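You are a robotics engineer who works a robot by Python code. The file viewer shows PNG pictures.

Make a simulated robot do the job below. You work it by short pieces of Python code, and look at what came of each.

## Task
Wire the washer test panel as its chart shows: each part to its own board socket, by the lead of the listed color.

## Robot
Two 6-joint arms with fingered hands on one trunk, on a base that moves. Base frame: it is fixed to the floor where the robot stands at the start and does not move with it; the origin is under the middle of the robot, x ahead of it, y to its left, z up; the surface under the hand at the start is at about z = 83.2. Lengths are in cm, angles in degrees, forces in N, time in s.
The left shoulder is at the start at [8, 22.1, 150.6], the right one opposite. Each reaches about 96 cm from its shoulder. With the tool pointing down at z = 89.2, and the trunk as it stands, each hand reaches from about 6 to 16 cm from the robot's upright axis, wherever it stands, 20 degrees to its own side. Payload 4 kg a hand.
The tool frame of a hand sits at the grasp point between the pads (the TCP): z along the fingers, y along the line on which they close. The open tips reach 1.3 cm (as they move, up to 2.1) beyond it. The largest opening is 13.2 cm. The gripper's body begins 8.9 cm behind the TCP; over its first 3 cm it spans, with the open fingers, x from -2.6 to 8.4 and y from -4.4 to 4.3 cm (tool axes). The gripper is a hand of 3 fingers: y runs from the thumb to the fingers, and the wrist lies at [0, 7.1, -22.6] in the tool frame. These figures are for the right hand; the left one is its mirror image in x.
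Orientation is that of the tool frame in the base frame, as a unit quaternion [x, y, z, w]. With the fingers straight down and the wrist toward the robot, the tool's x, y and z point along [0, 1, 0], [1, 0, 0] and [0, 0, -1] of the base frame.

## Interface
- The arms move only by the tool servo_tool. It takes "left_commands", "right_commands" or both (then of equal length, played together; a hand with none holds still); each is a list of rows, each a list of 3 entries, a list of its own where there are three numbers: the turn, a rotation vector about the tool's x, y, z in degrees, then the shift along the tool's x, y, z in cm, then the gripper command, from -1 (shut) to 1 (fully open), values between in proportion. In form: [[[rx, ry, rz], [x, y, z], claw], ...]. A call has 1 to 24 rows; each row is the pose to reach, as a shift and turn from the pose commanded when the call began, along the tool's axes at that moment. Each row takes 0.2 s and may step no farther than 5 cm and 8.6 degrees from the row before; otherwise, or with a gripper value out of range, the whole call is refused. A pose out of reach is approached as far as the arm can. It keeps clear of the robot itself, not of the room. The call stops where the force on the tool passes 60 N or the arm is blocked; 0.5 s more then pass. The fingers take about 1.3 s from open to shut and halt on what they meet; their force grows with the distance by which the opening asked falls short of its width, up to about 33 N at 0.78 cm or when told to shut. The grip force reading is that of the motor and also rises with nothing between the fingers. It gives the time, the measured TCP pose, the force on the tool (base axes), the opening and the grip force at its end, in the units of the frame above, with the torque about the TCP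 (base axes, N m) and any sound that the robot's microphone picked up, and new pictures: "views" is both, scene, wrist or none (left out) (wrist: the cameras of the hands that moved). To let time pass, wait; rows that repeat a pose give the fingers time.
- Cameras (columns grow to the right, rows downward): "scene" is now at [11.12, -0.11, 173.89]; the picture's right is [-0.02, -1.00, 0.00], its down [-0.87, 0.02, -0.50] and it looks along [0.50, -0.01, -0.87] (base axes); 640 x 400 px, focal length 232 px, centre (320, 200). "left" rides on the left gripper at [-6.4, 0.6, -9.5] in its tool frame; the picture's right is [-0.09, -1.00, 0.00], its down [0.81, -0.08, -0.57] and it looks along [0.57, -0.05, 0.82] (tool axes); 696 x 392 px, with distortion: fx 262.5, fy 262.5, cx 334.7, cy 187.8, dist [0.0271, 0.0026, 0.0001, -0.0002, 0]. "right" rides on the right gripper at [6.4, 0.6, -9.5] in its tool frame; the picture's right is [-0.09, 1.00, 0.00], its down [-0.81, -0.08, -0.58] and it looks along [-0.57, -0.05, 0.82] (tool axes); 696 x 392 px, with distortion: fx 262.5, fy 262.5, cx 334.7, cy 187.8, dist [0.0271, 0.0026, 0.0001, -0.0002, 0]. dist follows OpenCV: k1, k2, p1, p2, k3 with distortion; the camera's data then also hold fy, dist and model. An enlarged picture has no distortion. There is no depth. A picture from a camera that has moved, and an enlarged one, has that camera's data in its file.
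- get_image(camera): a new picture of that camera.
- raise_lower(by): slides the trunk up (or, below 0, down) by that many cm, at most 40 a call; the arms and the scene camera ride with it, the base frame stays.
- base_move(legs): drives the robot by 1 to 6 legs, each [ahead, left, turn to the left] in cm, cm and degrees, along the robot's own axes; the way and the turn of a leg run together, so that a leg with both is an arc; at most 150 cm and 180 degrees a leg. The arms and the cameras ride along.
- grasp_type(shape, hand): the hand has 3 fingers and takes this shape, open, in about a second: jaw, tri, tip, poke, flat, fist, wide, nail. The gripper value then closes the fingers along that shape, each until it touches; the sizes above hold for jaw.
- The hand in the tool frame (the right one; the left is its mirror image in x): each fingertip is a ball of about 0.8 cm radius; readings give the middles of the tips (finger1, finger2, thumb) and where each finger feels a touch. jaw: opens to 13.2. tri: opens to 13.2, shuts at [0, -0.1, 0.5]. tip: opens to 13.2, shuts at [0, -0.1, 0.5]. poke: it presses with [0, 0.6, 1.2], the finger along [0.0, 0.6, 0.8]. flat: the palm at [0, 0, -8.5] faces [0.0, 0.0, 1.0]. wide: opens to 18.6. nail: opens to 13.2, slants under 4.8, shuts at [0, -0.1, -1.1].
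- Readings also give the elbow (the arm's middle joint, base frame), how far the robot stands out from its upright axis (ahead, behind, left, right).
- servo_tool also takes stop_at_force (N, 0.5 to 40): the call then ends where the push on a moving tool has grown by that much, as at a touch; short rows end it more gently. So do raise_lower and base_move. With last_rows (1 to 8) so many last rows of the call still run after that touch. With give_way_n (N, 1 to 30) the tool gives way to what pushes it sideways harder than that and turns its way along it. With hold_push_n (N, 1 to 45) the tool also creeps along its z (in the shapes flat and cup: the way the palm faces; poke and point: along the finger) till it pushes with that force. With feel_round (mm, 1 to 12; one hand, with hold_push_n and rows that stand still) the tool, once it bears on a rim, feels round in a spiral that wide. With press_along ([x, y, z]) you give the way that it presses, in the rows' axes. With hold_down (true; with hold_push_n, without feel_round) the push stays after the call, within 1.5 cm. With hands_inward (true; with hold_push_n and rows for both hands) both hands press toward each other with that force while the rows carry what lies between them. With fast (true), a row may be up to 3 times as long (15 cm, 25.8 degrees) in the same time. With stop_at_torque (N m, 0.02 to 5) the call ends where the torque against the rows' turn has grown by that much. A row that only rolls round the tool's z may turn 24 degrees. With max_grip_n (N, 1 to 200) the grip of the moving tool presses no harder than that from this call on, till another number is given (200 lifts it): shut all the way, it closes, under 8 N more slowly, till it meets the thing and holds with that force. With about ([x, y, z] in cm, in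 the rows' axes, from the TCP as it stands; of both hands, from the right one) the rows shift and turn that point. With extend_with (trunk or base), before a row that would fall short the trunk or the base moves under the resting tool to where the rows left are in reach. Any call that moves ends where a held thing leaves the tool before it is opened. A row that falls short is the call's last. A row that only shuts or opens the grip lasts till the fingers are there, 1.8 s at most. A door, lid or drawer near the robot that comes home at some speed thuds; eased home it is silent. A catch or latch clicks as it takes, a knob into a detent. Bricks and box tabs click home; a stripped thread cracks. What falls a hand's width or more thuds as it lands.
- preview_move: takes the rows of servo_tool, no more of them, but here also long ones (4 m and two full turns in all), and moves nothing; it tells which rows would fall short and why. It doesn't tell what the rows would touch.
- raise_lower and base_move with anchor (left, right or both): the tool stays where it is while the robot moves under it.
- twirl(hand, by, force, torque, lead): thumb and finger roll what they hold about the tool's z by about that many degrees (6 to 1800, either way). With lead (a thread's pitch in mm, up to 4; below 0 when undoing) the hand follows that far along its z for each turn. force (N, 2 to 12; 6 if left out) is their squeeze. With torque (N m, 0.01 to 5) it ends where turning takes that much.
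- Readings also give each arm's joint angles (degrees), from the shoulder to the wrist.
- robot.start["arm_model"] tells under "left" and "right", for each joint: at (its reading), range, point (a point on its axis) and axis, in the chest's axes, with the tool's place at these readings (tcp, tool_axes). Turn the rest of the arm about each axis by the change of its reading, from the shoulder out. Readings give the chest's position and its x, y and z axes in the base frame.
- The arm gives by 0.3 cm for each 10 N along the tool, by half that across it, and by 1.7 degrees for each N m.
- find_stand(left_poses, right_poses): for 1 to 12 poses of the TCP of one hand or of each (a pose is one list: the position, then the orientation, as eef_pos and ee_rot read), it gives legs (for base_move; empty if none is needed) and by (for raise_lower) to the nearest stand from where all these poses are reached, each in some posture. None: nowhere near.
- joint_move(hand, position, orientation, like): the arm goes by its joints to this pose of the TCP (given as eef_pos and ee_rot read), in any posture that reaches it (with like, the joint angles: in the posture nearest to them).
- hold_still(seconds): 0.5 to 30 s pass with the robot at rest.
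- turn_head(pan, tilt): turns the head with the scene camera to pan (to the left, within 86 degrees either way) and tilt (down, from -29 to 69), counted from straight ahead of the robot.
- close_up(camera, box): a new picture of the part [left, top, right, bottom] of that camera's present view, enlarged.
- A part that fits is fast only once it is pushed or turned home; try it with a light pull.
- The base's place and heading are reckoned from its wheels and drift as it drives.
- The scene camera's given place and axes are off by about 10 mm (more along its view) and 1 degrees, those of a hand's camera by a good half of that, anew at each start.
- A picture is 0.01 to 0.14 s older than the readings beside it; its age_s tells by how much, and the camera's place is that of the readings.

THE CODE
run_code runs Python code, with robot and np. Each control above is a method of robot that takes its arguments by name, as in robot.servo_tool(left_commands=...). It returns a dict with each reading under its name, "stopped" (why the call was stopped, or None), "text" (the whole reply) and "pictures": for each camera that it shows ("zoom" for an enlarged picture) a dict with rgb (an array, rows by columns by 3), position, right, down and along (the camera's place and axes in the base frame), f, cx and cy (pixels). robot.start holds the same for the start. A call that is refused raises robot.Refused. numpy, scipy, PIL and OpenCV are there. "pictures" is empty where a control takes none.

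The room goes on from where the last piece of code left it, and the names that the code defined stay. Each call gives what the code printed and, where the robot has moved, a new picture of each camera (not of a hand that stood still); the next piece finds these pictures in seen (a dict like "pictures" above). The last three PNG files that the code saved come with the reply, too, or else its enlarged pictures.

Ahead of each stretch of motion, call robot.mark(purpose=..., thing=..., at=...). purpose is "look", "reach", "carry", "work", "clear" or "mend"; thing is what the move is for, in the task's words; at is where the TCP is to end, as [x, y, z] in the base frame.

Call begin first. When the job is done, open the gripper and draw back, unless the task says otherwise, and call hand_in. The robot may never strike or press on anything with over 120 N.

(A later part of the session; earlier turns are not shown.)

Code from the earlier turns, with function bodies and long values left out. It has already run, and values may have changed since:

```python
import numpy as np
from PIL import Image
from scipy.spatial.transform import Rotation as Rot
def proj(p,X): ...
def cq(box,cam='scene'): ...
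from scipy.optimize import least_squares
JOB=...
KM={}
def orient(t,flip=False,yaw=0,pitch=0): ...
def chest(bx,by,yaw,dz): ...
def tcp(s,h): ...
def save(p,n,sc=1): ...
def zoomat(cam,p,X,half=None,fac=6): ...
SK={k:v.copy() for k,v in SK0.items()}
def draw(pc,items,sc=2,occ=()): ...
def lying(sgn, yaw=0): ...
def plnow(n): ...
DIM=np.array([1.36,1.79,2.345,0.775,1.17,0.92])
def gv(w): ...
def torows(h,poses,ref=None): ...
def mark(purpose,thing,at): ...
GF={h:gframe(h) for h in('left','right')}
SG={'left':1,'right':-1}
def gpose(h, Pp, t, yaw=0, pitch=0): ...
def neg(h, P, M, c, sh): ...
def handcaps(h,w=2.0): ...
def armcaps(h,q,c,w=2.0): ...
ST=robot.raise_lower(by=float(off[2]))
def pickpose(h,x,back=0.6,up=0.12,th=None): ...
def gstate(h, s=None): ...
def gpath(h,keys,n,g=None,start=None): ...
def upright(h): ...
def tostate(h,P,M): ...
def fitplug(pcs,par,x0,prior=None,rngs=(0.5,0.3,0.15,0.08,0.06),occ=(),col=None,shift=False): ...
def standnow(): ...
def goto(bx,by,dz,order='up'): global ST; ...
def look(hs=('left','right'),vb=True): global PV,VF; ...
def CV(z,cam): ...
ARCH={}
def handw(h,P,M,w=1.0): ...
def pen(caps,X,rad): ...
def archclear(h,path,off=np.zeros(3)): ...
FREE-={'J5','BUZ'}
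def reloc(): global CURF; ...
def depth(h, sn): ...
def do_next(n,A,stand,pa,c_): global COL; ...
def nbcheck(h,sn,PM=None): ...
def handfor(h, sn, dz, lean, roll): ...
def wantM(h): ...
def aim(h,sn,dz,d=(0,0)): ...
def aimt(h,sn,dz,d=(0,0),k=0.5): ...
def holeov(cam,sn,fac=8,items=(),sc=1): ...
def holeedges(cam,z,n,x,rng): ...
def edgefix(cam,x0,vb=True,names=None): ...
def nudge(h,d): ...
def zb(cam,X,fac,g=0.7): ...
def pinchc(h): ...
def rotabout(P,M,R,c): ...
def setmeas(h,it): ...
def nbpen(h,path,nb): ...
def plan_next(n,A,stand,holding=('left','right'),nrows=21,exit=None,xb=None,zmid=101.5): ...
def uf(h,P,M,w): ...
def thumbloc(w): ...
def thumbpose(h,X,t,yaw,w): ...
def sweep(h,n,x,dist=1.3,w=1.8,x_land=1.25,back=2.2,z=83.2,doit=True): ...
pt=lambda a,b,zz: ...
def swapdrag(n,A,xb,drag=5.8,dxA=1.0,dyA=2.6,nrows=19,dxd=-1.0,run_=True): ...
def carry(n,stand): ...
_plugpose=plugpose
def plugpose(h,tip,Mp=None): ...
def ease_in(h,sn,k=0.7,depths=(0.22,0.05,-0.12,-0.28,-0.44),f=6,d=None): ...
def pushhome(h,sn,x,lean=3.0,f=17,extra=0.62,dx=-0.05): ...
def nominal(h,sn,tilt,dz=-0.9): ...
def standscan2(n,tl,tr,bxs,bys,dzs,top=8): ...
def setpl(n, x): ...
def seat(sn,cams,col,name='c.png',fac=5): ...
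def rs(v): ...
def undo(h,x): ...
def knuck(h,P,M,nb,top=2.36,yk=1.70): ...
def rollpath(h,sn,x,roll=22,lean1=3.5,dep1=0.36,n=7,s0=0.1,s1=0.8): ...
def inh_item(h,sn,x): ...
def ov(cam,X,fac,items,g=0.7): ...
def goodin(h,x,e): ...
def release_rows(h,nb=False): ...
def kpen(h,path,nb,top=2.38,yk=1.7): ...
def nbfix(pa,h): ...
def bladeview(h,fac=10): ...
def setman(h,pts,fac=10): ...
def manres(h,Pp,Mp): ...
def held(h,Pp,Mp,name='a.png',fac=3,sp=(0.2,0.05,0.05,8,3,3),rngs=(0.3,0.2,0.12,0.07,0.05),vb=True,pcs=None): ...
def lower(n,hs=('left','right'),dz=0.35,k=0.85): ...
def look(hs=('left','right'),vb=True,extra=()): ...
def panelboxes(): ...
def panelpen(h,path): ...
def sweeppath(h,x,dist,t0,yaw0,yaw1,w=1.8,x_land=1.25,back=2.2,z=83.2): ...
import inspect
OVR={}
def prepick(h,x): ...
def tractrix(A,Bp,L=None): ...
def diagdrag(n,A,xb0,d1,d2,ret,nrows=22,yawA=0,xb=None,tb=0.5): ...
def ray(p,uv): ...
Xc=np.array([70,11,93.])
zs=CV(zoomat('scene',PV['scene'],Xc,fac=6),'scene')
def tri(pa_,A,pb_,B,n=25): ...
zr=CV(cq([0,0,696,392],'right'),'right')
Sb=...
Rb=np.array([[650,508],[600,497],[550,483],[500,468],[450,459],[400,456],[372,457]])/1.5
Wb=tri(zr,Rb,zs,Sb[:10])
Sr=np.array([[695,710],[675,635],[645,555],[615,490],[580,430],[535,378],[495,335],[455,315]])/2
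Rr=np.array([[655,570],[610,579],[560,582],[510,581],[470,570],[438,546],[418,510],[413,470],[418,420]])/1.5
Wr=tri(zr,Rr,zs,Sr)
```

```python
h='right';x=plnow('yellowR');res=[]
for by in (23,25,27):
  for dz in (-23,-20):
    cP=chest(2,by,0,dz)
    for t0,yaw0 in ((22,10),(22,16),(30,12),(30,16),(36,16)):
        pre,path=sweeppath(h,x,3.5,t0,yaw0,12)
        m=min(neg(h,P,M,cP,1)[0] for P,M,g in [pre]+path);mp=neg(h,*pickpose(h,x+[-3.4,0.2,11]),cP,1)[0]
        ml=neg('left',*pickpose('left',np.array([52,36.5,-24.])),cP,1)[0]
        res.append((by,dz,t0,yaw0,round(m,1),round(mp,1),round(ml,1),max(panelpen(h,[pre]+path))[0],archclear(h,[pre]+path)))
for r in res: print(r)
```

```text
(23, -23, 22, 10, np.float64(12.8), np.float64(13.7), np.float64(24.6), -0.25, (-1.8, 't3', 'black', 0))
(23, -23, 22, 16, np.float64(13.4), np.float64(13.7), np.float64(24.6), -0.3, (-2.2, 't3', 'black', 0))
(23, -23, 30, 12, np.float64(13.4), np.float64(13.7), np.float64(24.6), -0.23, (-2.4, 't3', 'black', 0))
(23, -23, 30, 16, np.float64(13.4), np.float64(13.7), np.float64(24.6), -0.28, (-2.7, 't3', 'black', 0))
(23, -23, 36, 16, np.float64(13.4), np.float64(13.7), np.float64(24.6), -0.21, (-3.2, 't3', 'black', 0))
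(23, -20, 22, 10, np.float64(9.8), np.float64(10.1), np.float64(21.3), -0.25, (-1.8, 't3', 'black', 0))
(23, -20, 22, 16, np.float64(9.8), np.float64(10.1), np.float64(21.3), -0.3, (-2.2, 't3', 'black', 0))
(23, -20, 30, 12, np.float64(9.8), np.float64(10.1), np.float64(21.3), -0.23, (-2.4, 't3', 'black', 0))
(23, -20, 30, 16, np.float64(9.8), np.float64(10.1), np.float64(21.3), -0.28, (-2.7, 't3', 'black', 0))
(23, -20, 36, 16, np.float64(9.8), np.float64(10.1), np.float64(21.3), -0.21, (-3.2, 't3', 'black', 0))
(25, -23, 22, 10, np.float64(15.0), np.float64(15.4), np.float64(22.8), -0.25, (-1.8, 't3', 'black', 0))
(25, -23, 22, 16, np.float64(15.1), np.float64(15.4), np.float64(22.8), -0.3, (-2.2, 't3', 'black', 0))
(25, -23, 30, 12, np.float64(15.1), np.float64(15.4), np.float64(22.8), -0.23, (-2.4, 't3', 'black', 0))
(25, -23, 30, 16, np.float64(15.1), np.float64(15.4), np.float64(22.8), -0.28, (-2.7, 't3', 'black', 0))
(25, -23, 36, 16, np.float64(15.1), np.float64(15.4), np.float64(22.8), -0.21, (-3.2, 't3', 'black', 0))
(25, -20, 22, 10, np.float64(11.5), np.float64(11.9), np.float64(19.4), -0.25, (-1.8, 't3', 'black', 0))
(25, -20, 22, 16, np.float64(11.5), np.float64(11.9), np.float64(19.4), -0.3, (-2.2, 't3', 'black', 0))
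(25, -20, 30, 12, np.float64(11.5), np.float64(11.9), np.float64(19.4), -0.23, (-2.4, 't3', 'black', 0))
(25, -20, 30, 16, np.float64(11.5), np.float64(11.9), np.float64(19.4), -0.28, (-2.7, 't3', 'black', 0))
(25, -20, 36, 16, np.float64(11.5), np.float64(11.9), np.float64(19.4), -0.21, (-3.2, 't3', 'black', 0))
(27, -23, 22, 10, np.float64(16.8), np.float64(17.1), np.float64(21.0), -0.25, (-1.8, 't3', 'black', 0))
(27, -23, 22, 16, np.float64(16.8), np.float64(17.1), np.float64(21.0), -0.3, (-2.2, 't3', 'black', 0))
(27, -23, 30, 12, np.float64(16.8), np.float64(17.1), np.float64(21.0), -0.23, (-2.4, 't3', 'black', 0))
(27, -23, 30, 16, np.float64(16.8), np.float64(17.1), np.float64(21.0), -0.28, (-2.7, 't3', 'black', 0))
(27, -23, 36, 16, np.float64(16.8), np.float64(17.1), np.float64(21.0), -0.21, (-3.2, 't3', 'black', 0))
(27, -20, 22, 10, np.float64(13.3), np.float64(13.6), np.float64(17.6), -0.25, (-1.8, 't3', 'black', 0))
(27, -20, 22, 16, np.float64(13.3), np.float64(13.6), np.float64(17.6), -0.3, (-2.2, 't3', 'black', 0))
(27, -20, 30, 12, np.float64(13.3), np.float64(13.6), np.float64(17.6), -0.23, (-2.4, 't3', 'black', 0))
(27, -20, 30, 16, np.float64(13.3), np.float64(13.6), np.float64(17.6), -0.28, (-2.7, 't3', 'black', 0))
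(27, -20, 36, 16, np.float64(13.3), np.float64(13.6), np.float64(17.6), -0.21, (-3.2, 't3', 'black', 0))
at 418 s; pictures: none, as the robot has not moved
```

```python
pre,path=sweeppath('right',x,3.5,30,14,12);OVR['right']=tostate('right',*pre[:2]);print(OVR)
stand=(2,24,-23)
pa,c_=plan_next('yellow','right',stand,exit={'left':[-0.2,4.0,6.5],'right':[0.4,-2.6,6.5]},zmid=102.5)
def dens(W,n=6): return np.concatenate([np.linspace(a,b,n) for a,b in zip(W[:-1],W[1:])])
WR=dens(np.r_[Wr[:5,:3],[[72.4,18.4,95.4],[73.3,21,93.8],[73.5,24,91]]]);WB=dens(Wb[:,:3])
for h,W in(('left',WR),('right',WB)):
    print(h,[(round(float(p_[0]),1),p_[1]) for p_ in (pen(handw(h,P,M,max(1,(g+1)*6.6)),W,0.15) for P,M,g in pa[h][:13])])
    print([np.round(tostate(h,P,M),1).tolist() for P,M,g in pa[h][1::3]])
```

```text
{'right': array([54.06, 13.06, 87.51, 30.  , 14.  ,  0.  ])}
left arch [(1.0, 'palm', 'red'), (0.3, 't2', 'red'), (0.1, 't1', 'red'), (-7.6, 't1', 'red'), (-9.0, '', 'white'), (-9.0, '', 'white'), (-9.0, '', 'white')]
right arch [(0.3, 'u3', 'green'), (1.1, 'u3', 'green'), (0.7, 'u2', 'green'), (-3.0, 'u1', 'green'), (-5.6, 'l1', 'green'), (-7.4, 't1', 'green'), (-8.6, 't1', 'green')]
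margins {'left': (8.3, 11, [3.0, 12.0, 0.0, 107.0, 32.0, -89.0, 164.0]), 'right': (4.8, 11, [-8.0, 18.0, 0.0, 97.0, 23.0, -80.0, 167.0])} 
 arms (6.9, 't2', 'l1', 0) low {'left': (86.2, 'u1', 0), 'right': (86.1, 'u1', 0)} step [2.8 4.2]
(4.8, 6.9, np.True_)
left pick margin 14.9
right pick margin 7.8
left [(0.8, 't3'), (0.8, 't3'), (1.0, 't3'), (1.1, 't3'), (1.2, 't3'), (0.4, 't2'), (-0.7, 't2'), (-2.0, 't2'), (-3.8, 't1'), (-5.8, 't1'), (-8.2, 't1'), (-9.0, ''), (-9.0, '')]
[[66.5, 15.2, 88.1, -24.8, -2.3, 4.7], [66.3, 17.1, 91.1, -24.8, -2.3, 4.7], [66.3, 19.6, 95.4, -24.4, -2.3, 4.7], [66.2, 22.5, 103.0, -18.5, -2.6, 3.8], [66.2, 25.8, 107.7, -10.4, -3.0, 2.8], [66.2, 29.4, 110.0, -1.4, -3.4, 1.8], [66.2, 32.7, 111.7, 7.4, -3.7, 0.8], [66.2, 35.4, 112.6, 15.0, -4.0, 0.0]]
right [(-1.2, 't3'), (-1.2, 't2'), (-1.1, 't2'), (-1.0, 't2'), (-1.1, 't2'), (-1.3, 't1'), (-1.4, 'l1'), (-2.2, 'l1'), (-3.6, 'l1'), (-5.6, 'l1'), (-7.7, 'l1'), (-9.0, ''), (-9.0, '')]
[[73.4, 7.1, 88.0, -23.3, 0.7, 2.5], [73.7, 5.8, 91.1, -23.3, 0.7, 2.5], [73.7, 4.4, 95.2, -22.7, 0.9, 2.5], [71.9, 3.2, 101.7, -14.8, 3.3, 2.0], [69.8, 1.9, 105.7, -4.1, 6.2, 1.5], [67.7, 0.5, 107.6, 8.1, 9.0, 0.9], [65.7, -0.8, 109.0, 19.8, 11.7, 0.4], [64.1, -1.9, 109.8, 30.0, 14.0, 0.0]]
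at 418 s; pictures: none, as the robot has not moved
```

```python
o=do_next('yellow','right',stand,pa,c_)
print(o);OVR.clear()
```

```text
t 423.6 stopped None
  left [ 66.43  35.88 112.3 ] F [0.1, 0.5, -0.7] T [0.0, 0.03, 0.0] w 2.63 gf 0.0 q [2.3, 14.9, 0.0, 119.6, 6.8, -102.4, 147.5]
  right [ 64.17  -1.97 109.67] F [-0.1, 0.3, -0.1] T [0.06, -0.01, -0.01] w 2.65 gf 0.0 q [-26.7, 11.1, 0.0, 116.7, -16.6, -97.0, 153.2]
  > left joints allow a turn about the tool's z of: [30.0, -30.0]
  > right joints allow a turn about the tool's z of: [20.0, -40.0]
  > heard: pop
  err left [-0.11  0.05 -0.83] [ 0.17 -0.09 -0.01]
  err right [-0.26  0.14 -0.77] [-0.1  -0.19 -0.04]
t 429.3 stopped None
  left [55.77 51.24 90.67] F [0.2, -0.8, 0.3] T [-0.04, 0.01, -0.01] w 2.63 gf 0.1 q [2.3, 15.0, 0.0, 119.6, 6.8, -102.5, 147.5]
  right [53.74 13.29 88.17] F [0.3, -0.3, -0.4] T [-0.02, 0.02, 0.02] w 2.65 gf 0.0 q [-26.7, 11.1, 0.0, 116.8, -16.6, -97.1, 153.1]
stand [  1.65  24.23 -23.02] 0.44689801725728706
frame [-0.3  -0.14  0.09  0.  ] 1
yellowR [54.42 11.4  -0.08] shift [-0.08  0.61 -0.25] (195, 0.84, 0.0122)
(array([54.42, 11.4 , -0.08]), (195, 0.84, 0.0122))
at 429 s; pictures: scene, right, left, c.png, a.png
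```

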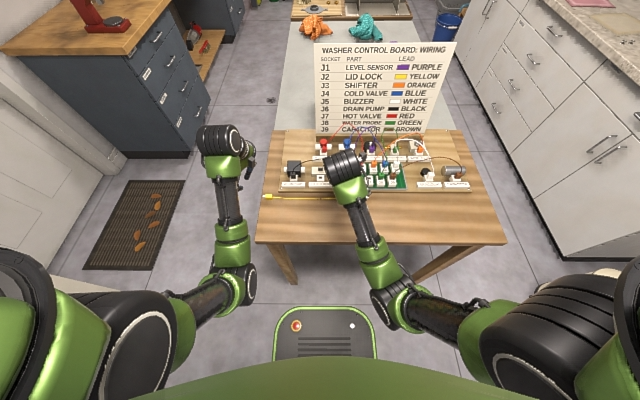

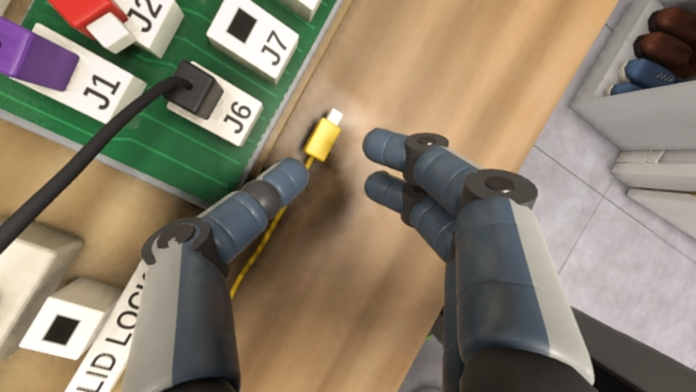

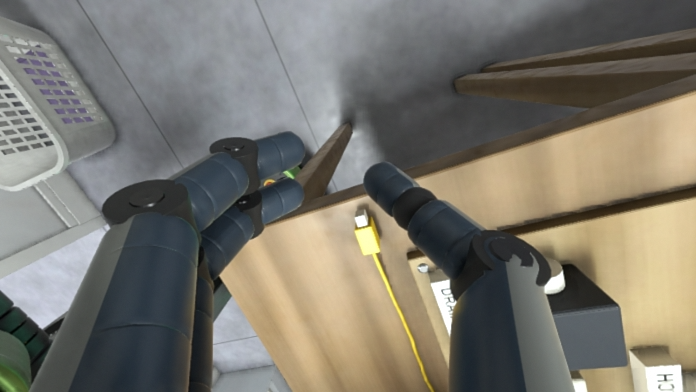

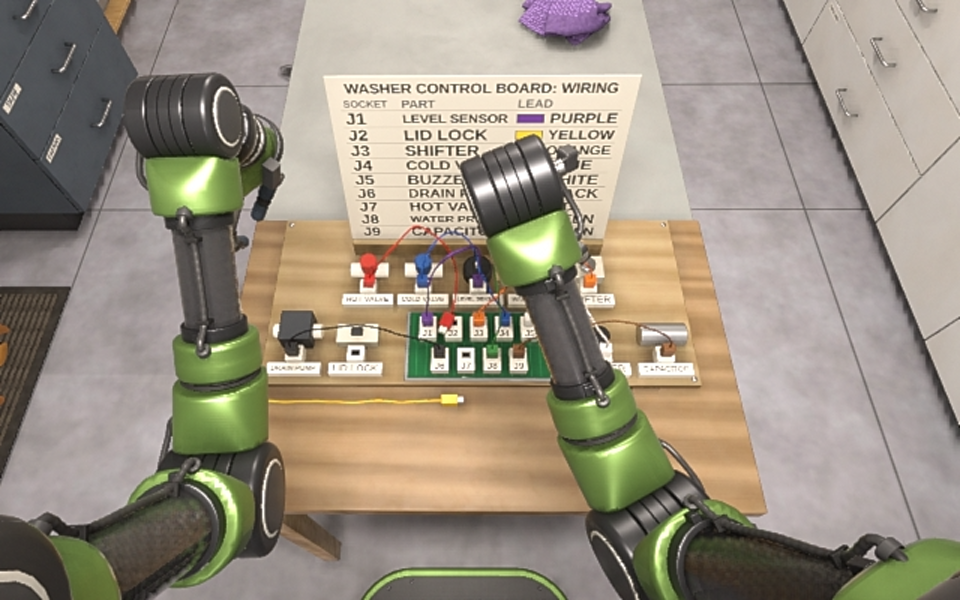

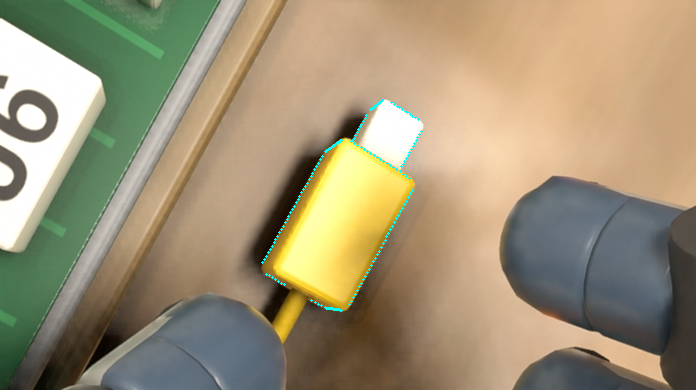

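```python
FREE.add('J7');look()
save(np.concatenate([zb('scene',np.array([66,12,87.]),8,g=0.9),zb('right',np.array([65.5,12,87.]),2.2,g=0.9)],0),'a.png',1.5)
save(zoomat('scene',PV['scene'],np.array([68,10,88.]),fac=4),'b.png',2)
save(PV['right'],'c.png',1.5)
```

```text
left no holes
right edgefix [-0.05 -0.05 -0.01 -0.11  0.09 -0.  ] {'LID': 36, 'J7': 36} med 0.007
at 429 s; pictures: a.png, b.png, c.png
```

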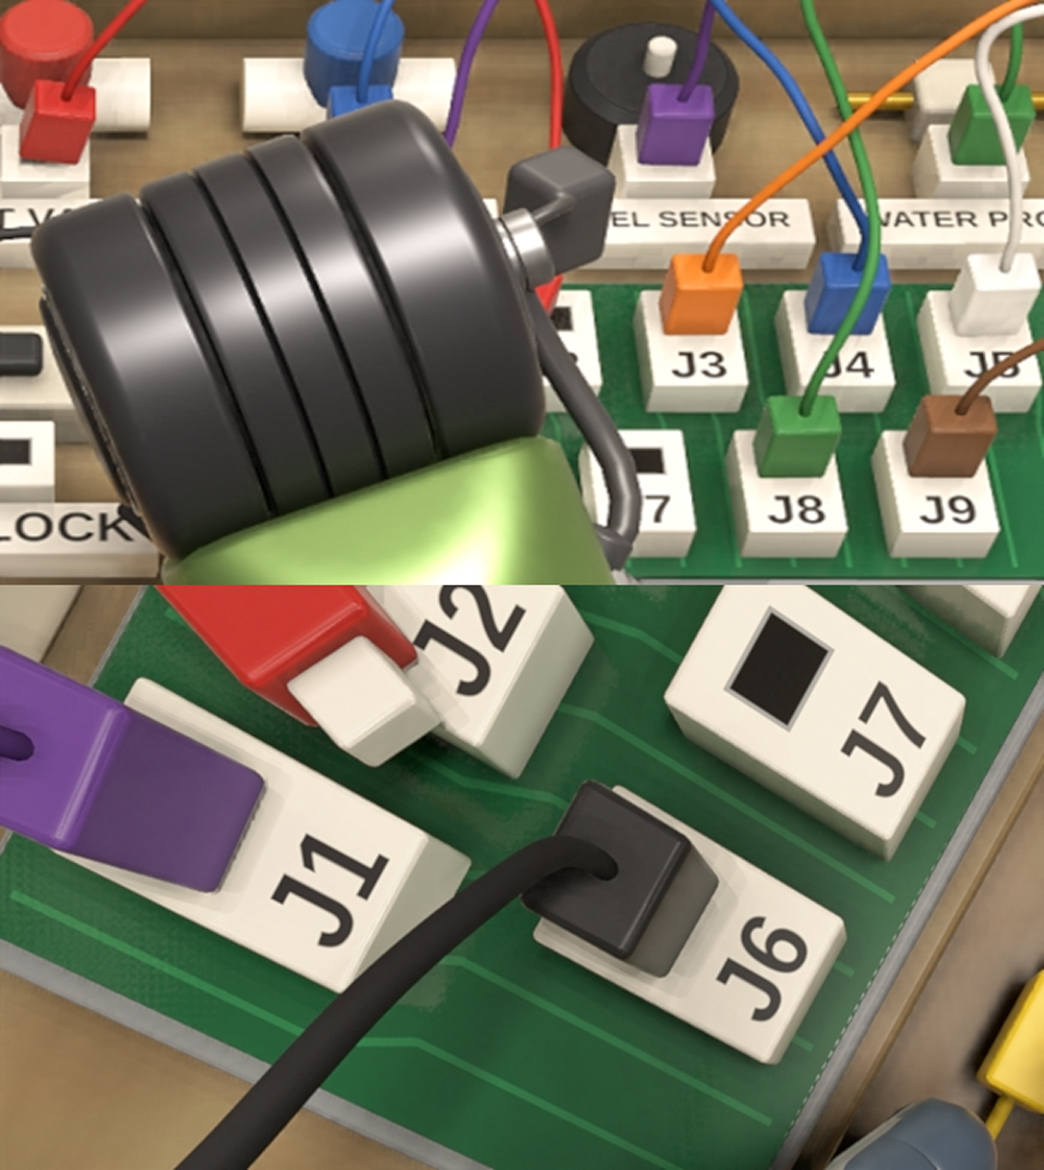

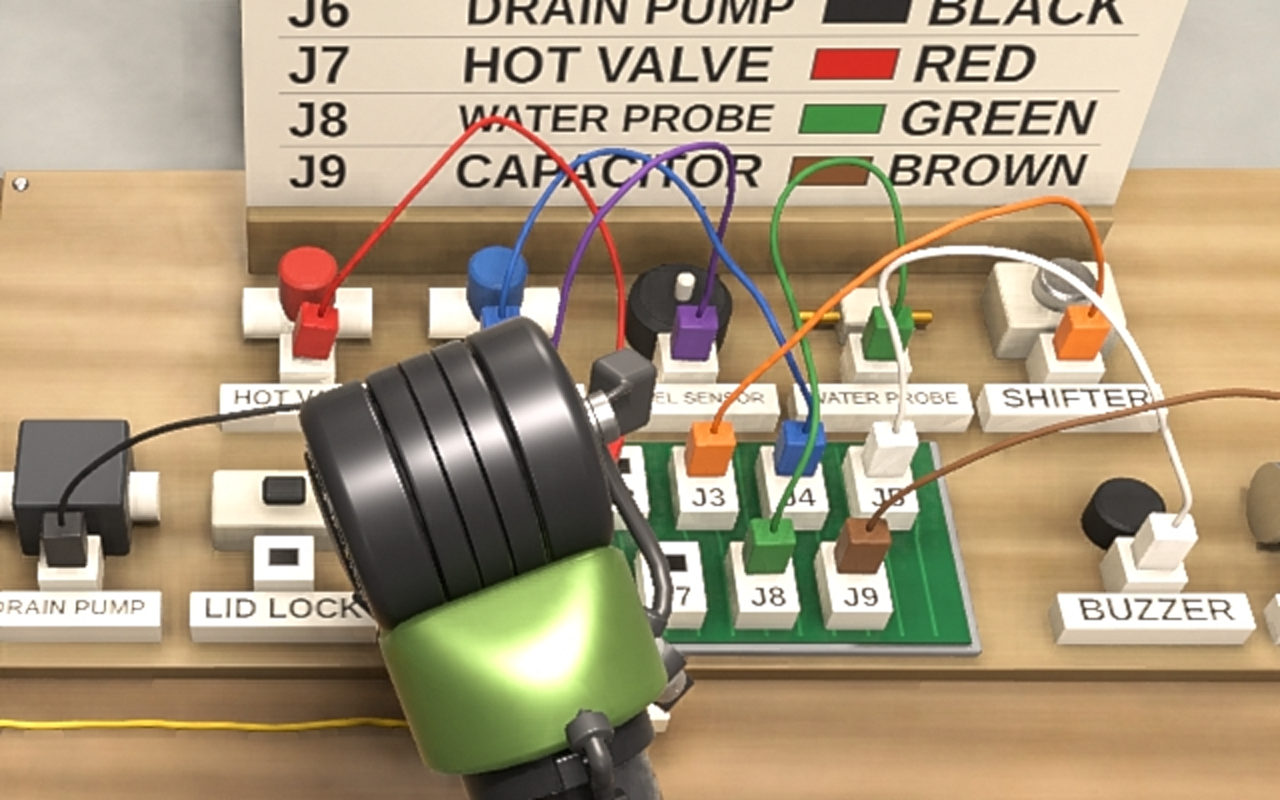

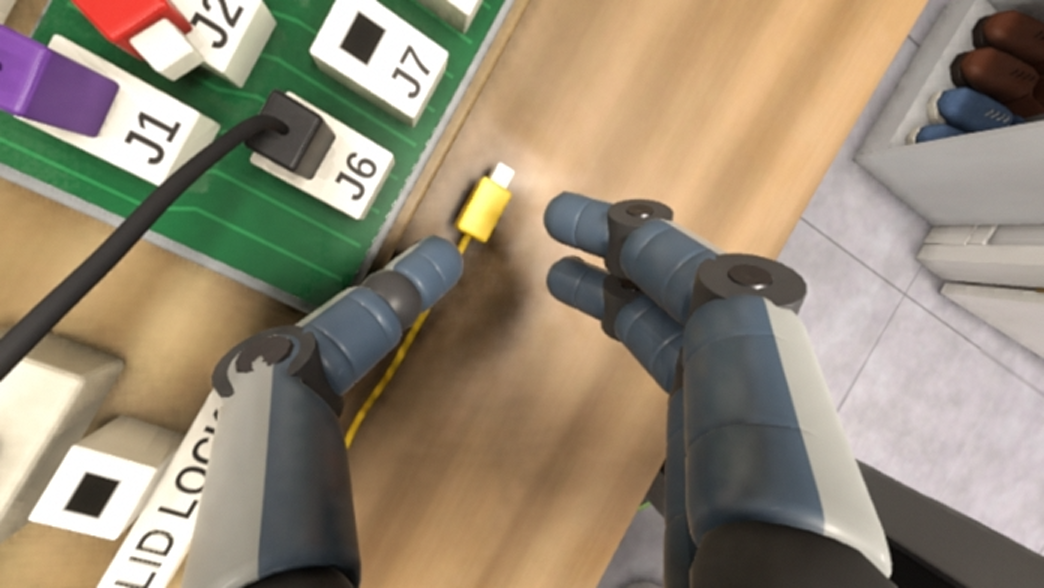

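```python
import os,glob
fs=sorted(glob.glob('*_zoom.png'),key=lambda s:int(s.split('_')[0]));print(os.getcwd(),len(fs),fs[-14:])
for f in fs[-14:]:
    im=Image.open(f);print(f,im.size,{k:str(v)[:160] for k,v in im.info.items()})
zr=CV(cq([40,0,180,78],'right'),'right');save(zr['rgb'],'a.png',2);print(zr['position'],zr['along'],zr['right'],zr['down'])
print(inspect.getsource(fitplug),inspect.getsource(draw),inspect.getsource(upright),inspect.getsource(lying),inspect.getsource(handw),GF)
```

```text
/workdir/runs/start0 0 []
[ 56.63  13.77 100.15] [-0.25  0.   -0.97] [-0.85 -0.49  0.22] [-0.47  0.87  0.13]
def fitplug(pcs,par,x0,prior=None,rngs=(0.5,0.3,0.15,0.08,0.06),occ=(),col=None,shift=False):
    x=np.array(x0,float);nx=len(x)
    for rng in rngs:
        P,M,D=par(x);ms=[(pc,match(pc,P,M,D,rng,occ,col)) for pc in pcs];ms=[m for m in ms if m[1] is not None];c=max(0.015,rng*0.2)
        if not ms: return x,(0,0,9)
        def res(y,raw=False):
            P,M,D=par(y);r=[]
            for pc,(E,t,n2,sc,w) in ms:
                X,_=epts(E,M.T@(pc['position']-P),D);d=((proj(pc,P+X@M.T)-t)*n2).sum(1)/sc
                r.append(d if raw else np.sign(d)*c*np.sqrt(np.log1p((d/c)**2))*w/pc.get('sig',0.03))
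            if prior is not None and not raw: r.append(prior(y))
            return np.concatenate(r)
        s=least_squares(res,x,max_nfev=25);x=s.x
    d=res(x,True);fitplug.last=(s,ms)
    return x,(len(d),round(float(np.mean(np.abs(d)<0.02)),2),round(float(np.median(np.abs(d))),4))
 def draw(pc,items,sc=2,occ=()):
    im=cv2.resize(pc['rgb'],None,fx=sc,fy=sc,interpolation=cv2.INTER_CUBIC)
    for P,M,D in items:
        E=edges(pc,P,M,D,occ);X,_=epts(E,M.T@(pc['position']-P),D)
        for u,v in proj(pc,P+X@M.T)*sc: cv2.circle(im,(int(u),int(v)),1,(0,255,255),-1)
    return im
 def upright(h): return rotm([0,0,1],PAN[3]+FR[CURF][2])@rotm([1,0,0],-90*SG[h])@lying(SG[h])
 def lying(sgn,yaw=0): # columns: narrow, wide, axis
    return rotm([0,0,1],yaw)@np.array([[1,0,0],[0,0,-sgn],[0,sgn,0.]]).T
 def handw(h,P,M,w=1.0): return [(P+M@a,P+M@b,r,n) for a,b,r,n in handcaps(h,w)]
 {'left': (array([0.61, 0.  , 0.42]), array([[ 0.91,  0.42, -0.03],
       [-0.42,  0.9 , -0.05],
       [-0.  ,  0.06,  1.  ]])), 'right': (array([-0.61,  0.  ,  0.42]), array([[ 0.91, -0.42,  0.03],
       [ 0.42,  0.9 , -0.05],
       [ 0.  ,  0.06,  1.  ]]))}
at 429 s; pictures: a.png
```

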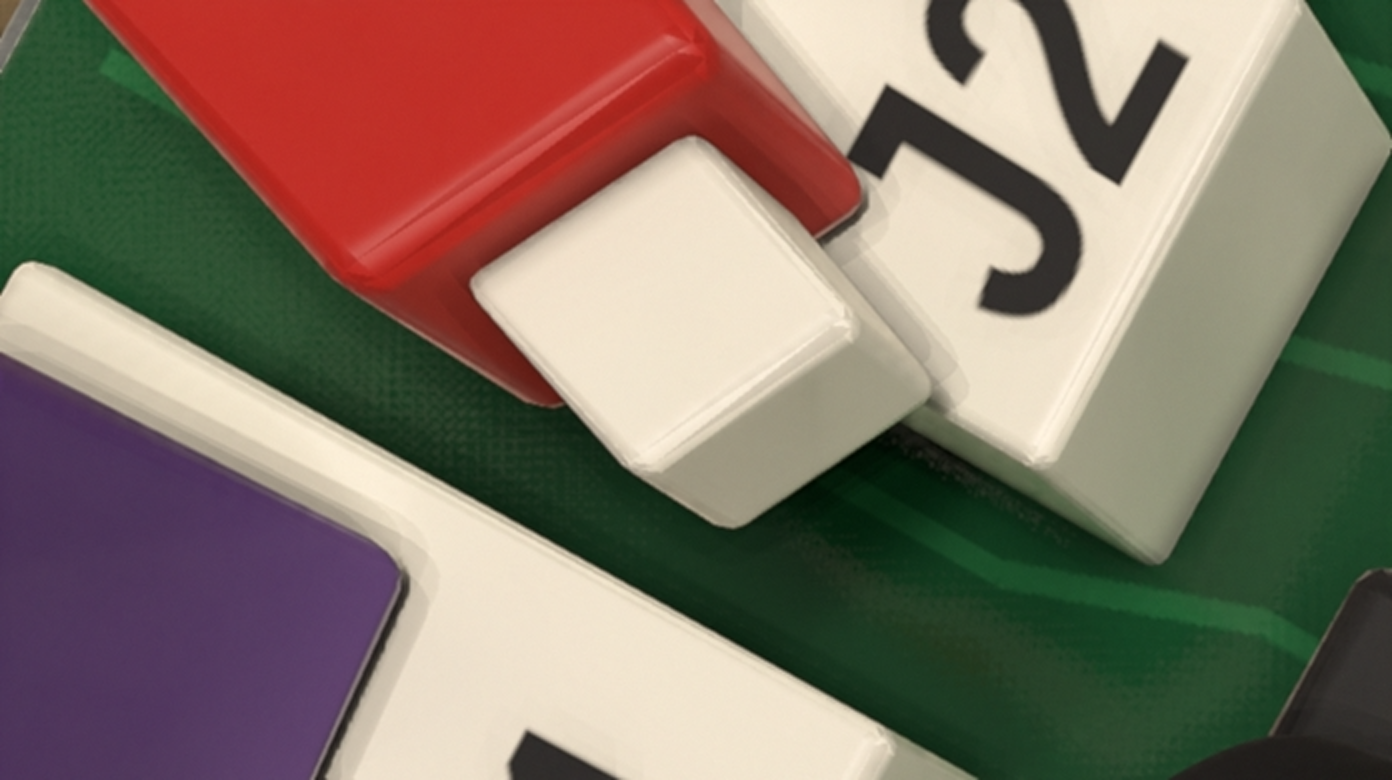

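```python
uv=np.array([[470,282],[692,132],[862,318],[645,480],[728,535],[940,388],[355,290],[712,52],[872,198],[545,415]])/2
for hyp in ('wide up','narrow up'):
    # plug frame: x narrow, y wide, z axis
    bx,by,Bx,By=DIM[3]/2,DIM[4]/2,DIM[0]/2,DIM[1]/2;z0,z1=DIM[2]/2,DIM[2]/2+DIM[5]
    if hyp=='wide up': f=lambda u,s,z,B:[u*(Bx if B else bx),s*(By if B else by),z];M0=np.array([[0,0,1],[0,1,0],[-1,0,0.]]).T
    else: f=lambda u,s,z,B:[-s*(Bx if B else bx),u*(By if B else by),z];M0=np.array([[0,-1,0],[0,0,1],[-1,0,0.]]).T
    print(np.linalg.det(M0))
    Q=np.array([f(1,1,z0,0),f(1,-1,z0,0),f(1,-1,z1,0),f(1,1,z1,0),f(-1,1,z1,0),f(-1,-1,z1,0),f(1,1,z0,1),f(1,-1,z0,1),f(-1,-1,z0,1),f(-1,1,z0,1)])
    def res(x): return (proj(zr,x[:3]+Q@(Rot.from_rotvec(x[3:]).as_matrix()@M0).T)-uv).ravel()
    s=least_squares(res,np.r_[66,12,86.5,0,0,0]);M=Rot.from_rotvec(s.x[3:]).as_matrix()@M0
    print(hyp,s.x[:3],np.sqrt(np.mean(s.fun**2)));print(M)
    if hyp=='wide up': RP=(s.x[:3],M)
print(SK['J1'],SK['J2'],SK['J3'],SK['J6'],SK['J7'],SK['J8'],SK['HOT'])
```

```text
1.0
wide up [66.55 12.   85.7 ] 1.81223985767578
[[-0.04  0.37 -0.93]
 [ 0.    0.93  0.37]
 [ 1.    0.01 -0.04]]
1.0
narrow up [65.64 12.1  87.41] 14.270137177843178
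[[-0.38 -0.22 -0.9 ]
 [-0.92  0.02  0.39]
 [-0.07  0.98 -0.21]]
[66.28 15.07 85.52] [66.29 11.07 85.52] [66.29  7.07 85.52] [60.88 13.07 85.52] [60.89  9.07 85.52] [60.89  5.07 85.52] [73.17 25.08 85.52]
at 429 s; pictures: none, as the robot has not moved
```

```python
ZS1=CV(zoomat('scene',PV['scene'],np.array([71,14,92.]),fac=6),'scene');save(ZS1['rgb'],'a.png',2)
ZR1=zr
# older head picture, taken just after the pop (read off by eye)
old=dict(zs);H0=np.array(zs['position']);print(H0,ZS1['position'])
sc=dict(PV['scene']);print({k:(v if k!='rgb' else v.shape) for k,v in sc.items()})
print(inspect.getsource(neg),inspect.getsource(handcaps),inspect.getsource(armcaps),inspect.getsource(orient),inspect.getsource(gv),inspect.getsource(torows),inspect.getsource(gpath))
print({k:v for k,v in ST.items() if k not in('pictures','text')})
```

```text
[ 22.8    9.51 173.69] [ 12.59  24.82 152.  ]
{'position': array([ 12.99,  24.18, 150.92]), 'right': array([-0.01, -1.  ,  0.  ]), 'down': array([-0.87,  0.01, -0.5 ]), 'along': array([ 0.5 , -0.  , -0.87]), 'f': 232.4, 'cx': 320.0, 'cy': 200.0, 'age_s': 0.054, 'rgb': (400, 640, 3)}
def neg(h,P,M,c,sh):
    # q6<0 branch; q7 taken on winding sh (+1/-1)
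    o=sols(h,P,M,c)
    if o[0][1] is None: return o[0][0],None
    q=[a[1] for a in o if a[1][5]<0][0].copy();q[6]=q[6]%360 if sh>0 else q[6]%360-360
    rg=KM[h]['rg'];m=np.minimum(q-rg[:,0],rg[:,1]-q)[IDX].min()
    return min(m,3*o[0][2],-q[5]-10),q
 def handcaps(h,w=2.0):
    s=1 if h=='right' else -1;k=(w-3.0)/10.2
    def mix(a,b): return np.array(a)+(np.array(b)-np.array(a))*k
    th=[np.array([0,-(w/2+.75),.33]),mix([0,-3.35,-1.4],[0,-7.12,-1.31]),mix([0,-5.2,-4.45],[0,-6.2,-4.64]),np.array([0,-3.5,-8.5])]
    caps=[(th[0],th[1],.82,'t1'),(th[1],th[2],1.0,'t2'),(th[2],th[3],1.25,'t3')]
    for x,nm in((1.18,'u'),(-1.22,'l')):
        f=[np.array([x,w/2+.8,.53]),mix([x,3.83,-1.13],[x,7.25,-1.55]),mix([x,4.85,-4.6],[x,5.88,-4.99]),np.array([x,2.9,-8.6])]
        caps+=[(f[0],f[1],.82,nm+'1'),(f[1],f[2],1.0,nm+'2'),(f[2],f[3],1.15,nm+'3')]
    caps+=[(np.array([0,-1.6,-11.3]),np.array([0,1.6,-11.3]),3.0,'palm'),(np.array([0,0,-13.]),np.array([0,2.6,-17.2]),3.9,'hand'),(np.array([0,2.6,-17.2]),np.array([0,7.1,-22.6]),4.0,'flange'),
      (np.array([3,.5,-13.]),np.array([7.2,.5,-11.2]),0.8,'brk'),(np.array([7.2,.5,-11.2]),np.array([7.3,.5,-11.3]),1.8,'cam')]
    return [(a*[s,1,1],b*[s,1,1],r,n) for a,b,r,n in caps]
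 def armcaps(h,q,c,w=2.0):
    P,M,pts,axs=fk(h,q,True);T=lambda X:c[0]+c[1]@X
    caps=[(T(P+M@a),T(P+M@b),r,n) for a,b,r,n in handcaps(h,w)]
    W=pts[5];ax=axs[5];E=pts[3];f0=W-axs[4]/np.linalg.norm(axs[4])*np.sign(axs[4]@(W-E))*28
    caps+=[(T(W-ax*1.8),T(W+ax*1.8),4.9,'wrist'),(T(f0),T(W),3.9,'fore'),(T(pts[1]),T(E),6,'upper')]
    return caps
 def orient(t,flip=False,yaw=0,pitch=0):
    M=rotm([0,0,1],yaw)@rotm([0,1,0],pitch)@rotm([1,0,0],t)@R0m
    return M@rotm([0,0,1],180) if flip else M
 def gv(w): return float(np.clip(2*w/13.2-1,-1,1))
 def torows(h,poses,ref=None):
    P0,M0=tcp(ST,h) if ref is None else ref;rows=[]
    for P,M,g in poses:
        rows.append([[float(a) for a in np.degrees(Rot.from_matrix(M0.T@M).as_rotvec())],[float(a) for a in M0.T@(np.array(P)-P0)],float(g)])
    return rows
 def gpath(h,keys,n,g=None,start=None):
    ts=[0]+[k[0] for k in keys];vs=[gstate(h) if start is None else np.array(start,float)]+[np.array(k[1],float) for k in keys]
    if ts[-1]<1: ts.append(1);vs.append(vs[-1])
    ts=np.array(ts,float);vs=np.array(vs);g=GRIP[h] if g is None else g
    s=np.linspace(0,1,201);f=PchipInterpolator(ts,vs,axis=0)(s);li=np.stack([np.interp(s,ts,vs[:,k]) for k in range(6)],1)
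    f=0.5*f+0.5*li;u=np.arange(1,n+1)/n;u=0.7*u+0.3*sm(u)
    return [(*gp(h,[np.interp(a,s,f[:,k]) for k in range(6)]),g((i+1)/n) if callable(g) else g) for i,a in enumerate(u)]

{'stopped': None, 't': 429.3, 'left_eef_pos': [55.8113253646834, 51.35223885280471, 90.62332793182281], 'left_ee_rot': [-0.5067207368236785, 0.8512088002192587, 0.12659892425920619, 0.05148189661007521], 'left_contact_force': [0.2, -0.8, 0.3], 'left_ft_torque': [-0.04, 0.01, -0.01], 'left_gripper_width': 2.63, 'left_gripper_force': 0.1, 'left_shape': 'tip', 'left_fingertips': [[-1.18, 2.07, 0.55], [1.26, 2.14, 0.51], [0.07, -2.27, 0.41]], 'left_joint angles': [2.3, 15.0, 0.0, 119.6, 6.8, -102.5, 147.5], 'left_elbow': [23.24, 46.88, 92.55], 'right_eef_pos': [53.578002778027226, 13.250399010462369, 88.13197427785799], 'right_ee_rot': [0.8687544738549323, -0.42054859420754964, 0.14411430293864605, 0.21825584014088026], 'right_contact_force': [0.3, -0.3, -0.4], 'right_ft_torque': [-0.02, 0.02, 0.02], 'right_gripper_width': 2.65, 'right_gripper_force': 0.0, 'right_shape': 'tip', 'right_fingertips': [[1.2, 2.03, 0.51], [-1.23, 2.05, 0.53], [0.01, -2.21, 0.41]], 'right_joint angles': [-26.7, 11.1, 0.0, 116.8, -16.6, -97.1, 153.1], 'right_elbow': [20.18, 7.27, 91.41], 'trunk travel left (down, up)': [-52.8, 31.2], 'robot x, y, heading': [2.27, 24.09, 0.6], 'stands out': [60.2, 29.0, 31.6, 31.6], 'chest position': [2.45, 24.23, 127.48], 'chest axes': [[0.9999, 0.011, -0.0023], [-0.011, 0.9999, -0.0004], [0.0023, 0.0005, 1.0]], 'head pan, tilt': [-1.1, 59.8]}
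at 429 s; pictures: a.png
```

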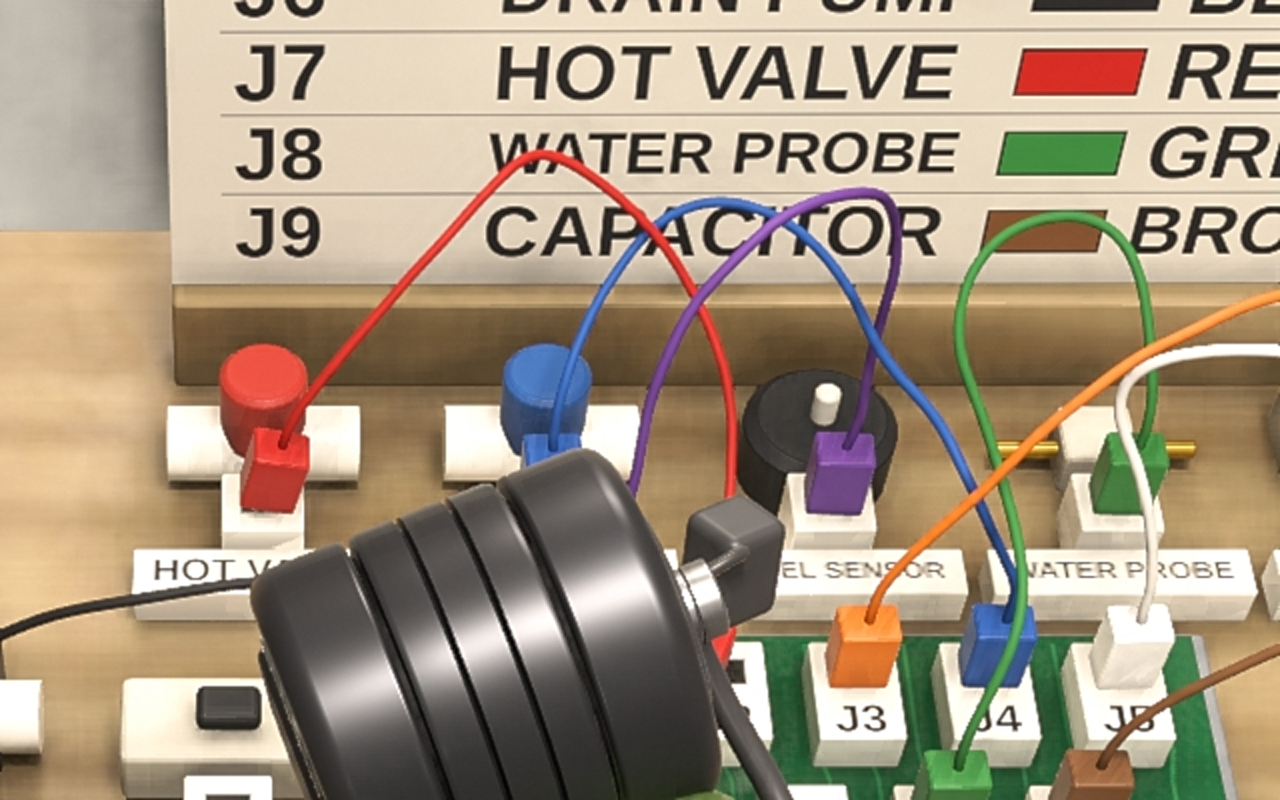

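```python
old={k:zs[k] for k in('position','right','down','along')};old.update(f=232.4*8/3,cx=170*8/3,cy=102.5*8/3)
for n,u in(('J7',(465,355)),('LID',(355,353))): print(n,proj(old,SK[n]),u)
print(proj(old,np.array([66.2,12.06,86.2])),proj(old,SK['HOT']+[0,0,1.2]),proj(old,SK['J3']+[0,0,1.2]))
A=np.array([[285,445],[320,385],[400,288],[480,195],[535,153],[580,168],[640,215],[685,275],[715,345],[732,420],[730,495]])/2
B=np.array([[368,279],[380,255],[400,237],[418,227],[435,232],[448,248],[455,270],[457,292],[454,308],[451,314]],float)
off=np.mean([proj(old,SK[n])-u for n,u in(('J7',(465,355)),('LID',(355,353)))],0);print(off)
W=tri(ZS1,A,old,B+off);print(W);print(np.cumsum(np.linalg.norm(np.diff(W[:,:3],axis=0),axis=1)))
```

```text
J7 [465.69 354.01] (465, 355)
LID [355.49 351.97] (355, 353)
[446.61 320.93] [367.06 280.77] [478.42 319.  ]
[ 0.59 -1.01]
[[95.11 24.25 64.88  0.02]
 [69.73 23.45 94.1   0.  ]
 [81.35 20.63 86.72  0.01]
 [76.94 18.69 94.55  0.  ]
 [76.41 17.26 96.58  0.02]
 [78.4  15.63 94.28  0.04]
 [78.76 13.56 92.15  0.05]
 [77.47 12.12 90.93  0.03]
 [75.52 11.21 89.93  0.03]
 [73.85 10.61 88.42  0.04]
 [72.71 10.46 86.31  0.01]]
[38.71 52.76 61.96 64.5  67.95 70.94 73.22 75.59 77.91 80.32]
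at 429 s; pictures: none, as the robot has not moved
```

```python
print(JOB['red']);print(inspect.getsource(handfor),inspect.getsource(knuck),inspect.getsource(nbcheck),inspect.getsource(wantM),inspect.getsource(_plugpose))
res=[]
for bx in (6,8,10,12):
  for by in (11,14,17,20):
    for dz in (-4,-2,0,3):
        cP=chest(bx,by,0,dz)
        mL=min(neg('left',*nominal('left','HOT',t_),cP,1)[0] for t_ in(-30,-24))
        mR=min(neg('right',*nominal('right','J7',t_),cP,1)[0] for t_ in(-36,-20,0))
        mH=min(neg('left',*gpose('left',X_,t_,y_,p_),cP,1)[0] for X_,t_,y_,p_ in(([73,24,116],5,-8,-8),([57,15,115],20,-8,-12)))
        mT=neg('right',*gpose('right',[56,10,91],-25,4,0),cP,1)[0]
        res.append((round(min(mL,mR,mH,mT),1),bx,by,dz,round(mL,1),round(mR,1),round(mH,1),round(mT,1)))
res.sort(reverse=True);[print(np.array(r)) for r in res[:12]];print(KM['left']['rg'])
```

```text
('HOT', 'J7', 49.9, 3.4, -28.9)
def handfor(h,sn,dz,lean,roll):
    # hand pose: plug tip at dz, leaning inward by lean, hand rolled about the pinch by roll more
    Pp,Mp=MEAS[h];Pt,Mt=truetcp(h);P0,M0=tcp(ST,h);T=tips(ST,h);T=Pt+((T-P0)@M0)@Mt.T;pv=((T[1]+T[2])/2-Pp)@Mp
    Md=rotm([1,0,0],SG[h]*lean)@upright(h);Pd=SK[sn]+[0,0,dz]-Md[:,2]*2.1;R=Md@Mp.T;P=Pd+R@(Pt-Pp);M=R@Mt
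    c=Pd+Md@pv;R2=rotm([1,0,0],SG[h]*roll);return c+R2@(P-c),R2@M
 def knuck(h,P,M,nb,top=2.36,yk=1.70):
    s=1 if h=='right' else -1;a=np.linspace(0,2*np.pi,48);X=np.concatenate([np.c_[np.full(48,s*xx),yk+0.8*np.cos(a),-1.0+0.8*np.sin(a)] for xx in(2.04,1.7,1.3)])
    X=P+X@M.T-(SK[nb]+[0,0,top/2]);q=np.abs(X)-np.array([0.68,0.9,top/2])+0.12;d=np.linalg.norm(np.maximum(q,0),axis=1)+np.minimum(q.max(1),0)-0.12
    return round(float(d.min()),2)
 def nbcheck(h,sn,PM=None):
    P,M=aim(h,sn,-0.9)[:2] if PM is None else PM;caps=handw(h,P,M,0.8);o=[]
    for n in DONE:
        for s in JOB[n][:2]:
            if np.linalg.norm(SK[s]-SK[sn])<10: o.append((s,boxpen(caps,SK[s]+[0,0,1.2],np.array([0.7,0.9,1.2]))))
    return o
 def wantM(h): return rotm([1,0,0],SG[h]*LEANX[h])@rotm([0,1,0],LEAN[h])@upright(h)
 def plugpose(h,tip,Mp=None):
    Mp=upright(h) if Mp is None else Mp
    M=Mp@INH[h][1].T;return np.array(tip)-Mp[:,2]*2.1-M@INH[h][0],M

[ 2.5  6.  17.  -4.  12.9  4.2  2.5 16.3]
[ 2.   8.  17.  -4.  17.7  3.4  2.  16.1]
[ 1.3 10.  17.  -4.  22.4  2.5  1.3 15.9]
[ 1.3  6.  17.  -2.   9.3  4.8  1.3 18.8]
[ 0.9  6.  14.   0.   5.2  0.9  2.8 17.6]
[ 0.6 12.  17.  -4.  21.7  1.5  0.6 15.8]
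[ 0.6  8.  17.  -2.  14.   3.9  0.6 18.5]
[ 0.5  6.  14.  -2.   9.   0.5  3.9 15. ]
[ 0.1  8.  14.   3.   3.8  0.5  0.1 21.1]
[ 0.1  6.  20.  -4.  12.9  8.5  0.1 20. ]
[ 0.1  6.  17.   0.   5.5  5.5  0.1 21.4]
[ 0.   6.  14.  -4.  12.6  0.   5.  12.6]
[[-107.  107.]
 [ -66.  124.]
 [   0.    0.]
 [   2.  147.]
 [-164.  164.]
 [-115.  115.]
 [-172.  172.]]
at 429 s; pictures: none, as the robot has not moved
```

```python
res=[]
for bx in (6,8,10):
  for by in (17,19,21,23):
    for dz in (-4,-2,0,2):
        cP=chest(bx,by,0,dz)
        mL=min(neg('left',*nominal('left','HOT',t_),cP,1)[0] for t_ in(-30,-24))
        mR=min(neg('right',*nominal('right','J7',t_),cP,1)[0] for t_ in(-36,-20,-4))
        m1=max((round(neg('left',*gpose('left',[72.5,23,115],t_,y_,p_),cP,1)[0],1),t_,y_,p_) for t_ in(-10,10) for y_ in(-10,-20) for p_ in(0,-15))
        m2=max((round(neg('left',*gpose('left',[56,17,115],t_,y_,p_),cP,1)[0],1),t_,y_,p_) for t_ in(10,30) for y_ in(-5,-15) for p_ in(0,-15,-25))
        mT=neg('right',*gpose('right',[56,11,91],-25,0,0),cP,1)[0]
        res.append((round(min(mL,mR,m1[0],m2[0],mT),1),bx,by,dz,round(mL,1),round(mR,1),m1,m2,round(mT,1)))
res.sort(reverse=True);[print(r) for r in res[:12]]
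```

```text
(np.float64(9.1), 6, 21, -2, np.float64(9.1), np.float64(13.1), (np.float64(19.0), 10, -20, -15), (np.float64(9.2), 30, -15, 0), np.float64(18.8))
(np.float64(9.1), 6, 19, -4, np.float64(12.9), np.float64(9.1), (np.float64(20.1), 10, -20, -15), (np.float64(9.1), 30, -15, -15), np.float64(13.8))
(np.float64(9.0), 8, 19, 0, np.float64(10.1), np.float64(10.5), (np.float64(20.3), -10, -20, -15), (np.float64(9.0), 30, -15, 0), np.float64(18.6))
(np.float64(9.0), 6, 19, -2, np.float64(9.3), np.float64(10.2), (np.float64(20.6), 10, -20, -15), (np.float64(9.0), 30, -15, 0), np.float64(16.2))
(np.float64(8.4), 8, 19, -4, np.float64(17.7), np.float64(8.4), (np.float64(19.3), 10, -20, -15), (np.float64(8.4), 30, -15, -15), np.float64(13.6))
(np.float64(8.3), 10, 19, 0, np.float64(14.6), np.float64(9.8), (np.float64(19.4), 10, -20, -15), (np.float64(8.3), 30, -15, 0), np.float64(18.5))
(np.float64(7.9), 8, 21, -2, np.float64(13.8), np.float64(12.5), (np.float64(18.2), 10, -20, -15), (np.float64(7.9), 30, -15, 0), np.float64(18.8))
(np.float64(7.7), 10, 19, -4, np.float64(21.1), np.float64(7.7), (np.float64(18.5), 10, -20, -15), (np.float64(7.7), 30, -15, -15), np.float64(13.5))
(np.float64(7.7), 6, 23, -4, np.float64(12.4), np.float64(14.8), (np.float64(17.1), 10, -20, -15), (np.float64(7.7), 30, -15, 0), np.float64(18.8))
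(np.float64(7.5), 10, 17, 2, np.float64(10.6), np.float64(7.5), (np.float64(22.3), -10, -20, -15), (np.float64(8.7), 30, -15, 0), np.float64(18.0))
(np.float64(7.5), 6, 23, -2, np.float64(8.7), np.float64(16.0), (np.float64(17.4), 10, -20, -15), (np.float64(7.5), 30, -15, 0), np.float64(21.3))
(np.float64(7.4), 8, 19, -2, np.float64(14.0), np.float64(9.4), (np.float64(19.7), 10, -20, -15), (np.float64(7.4), 30, -15, 0), np.float64(16.0))
at 429 s; pictures: none, as the robot has not moved
```

```python
stand=(8,20,-1);d=np.array(stand)-standnow()
mark('mend','red lead',tcp(ST,'left')[0]+d);goto(*stand,order='up');reloc();look()
ZS2=CV(zoomat('scene',PV['scene'],np.array([72,16,91.]),fac=7),'scene');save(ZS2['rgb'],'a.png',2)
print(gstate('left'),gstate('right'))
```

```text
t 434.6 stopped None
  left [ 61.85  46.92 112.67] F [-0.9, -0.7, 0.0] T [-0.01, 0.0, -0.04] w 2.63 gf 0.0 q [2.3, 15.0, 0.0, 119.7, 6.8, -102.5, 147.5]
  right [ 59.83   9.12 110.09] F [-0.4, 1.3, 0.4] T [-0.02, -0.02, -0.04] w 2.65 gf 0.1 q [-26.7, 11.1, 0.0, 116.8, -16.6, -97.0, 153.1]
stand [ 7.81 20.14 -1.01] 0.6302911802957036
frame [-0.3  -0.14  0.09  0.  ] 1
left no holes
right no holes
[ 61.62  46.53 112.15  15.26  -3.83  -0.08] [ 59.41   9.27 109.55  30.26  14.08  -0.18]
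at 435 s; pictures: scene, right, left, a.png
```

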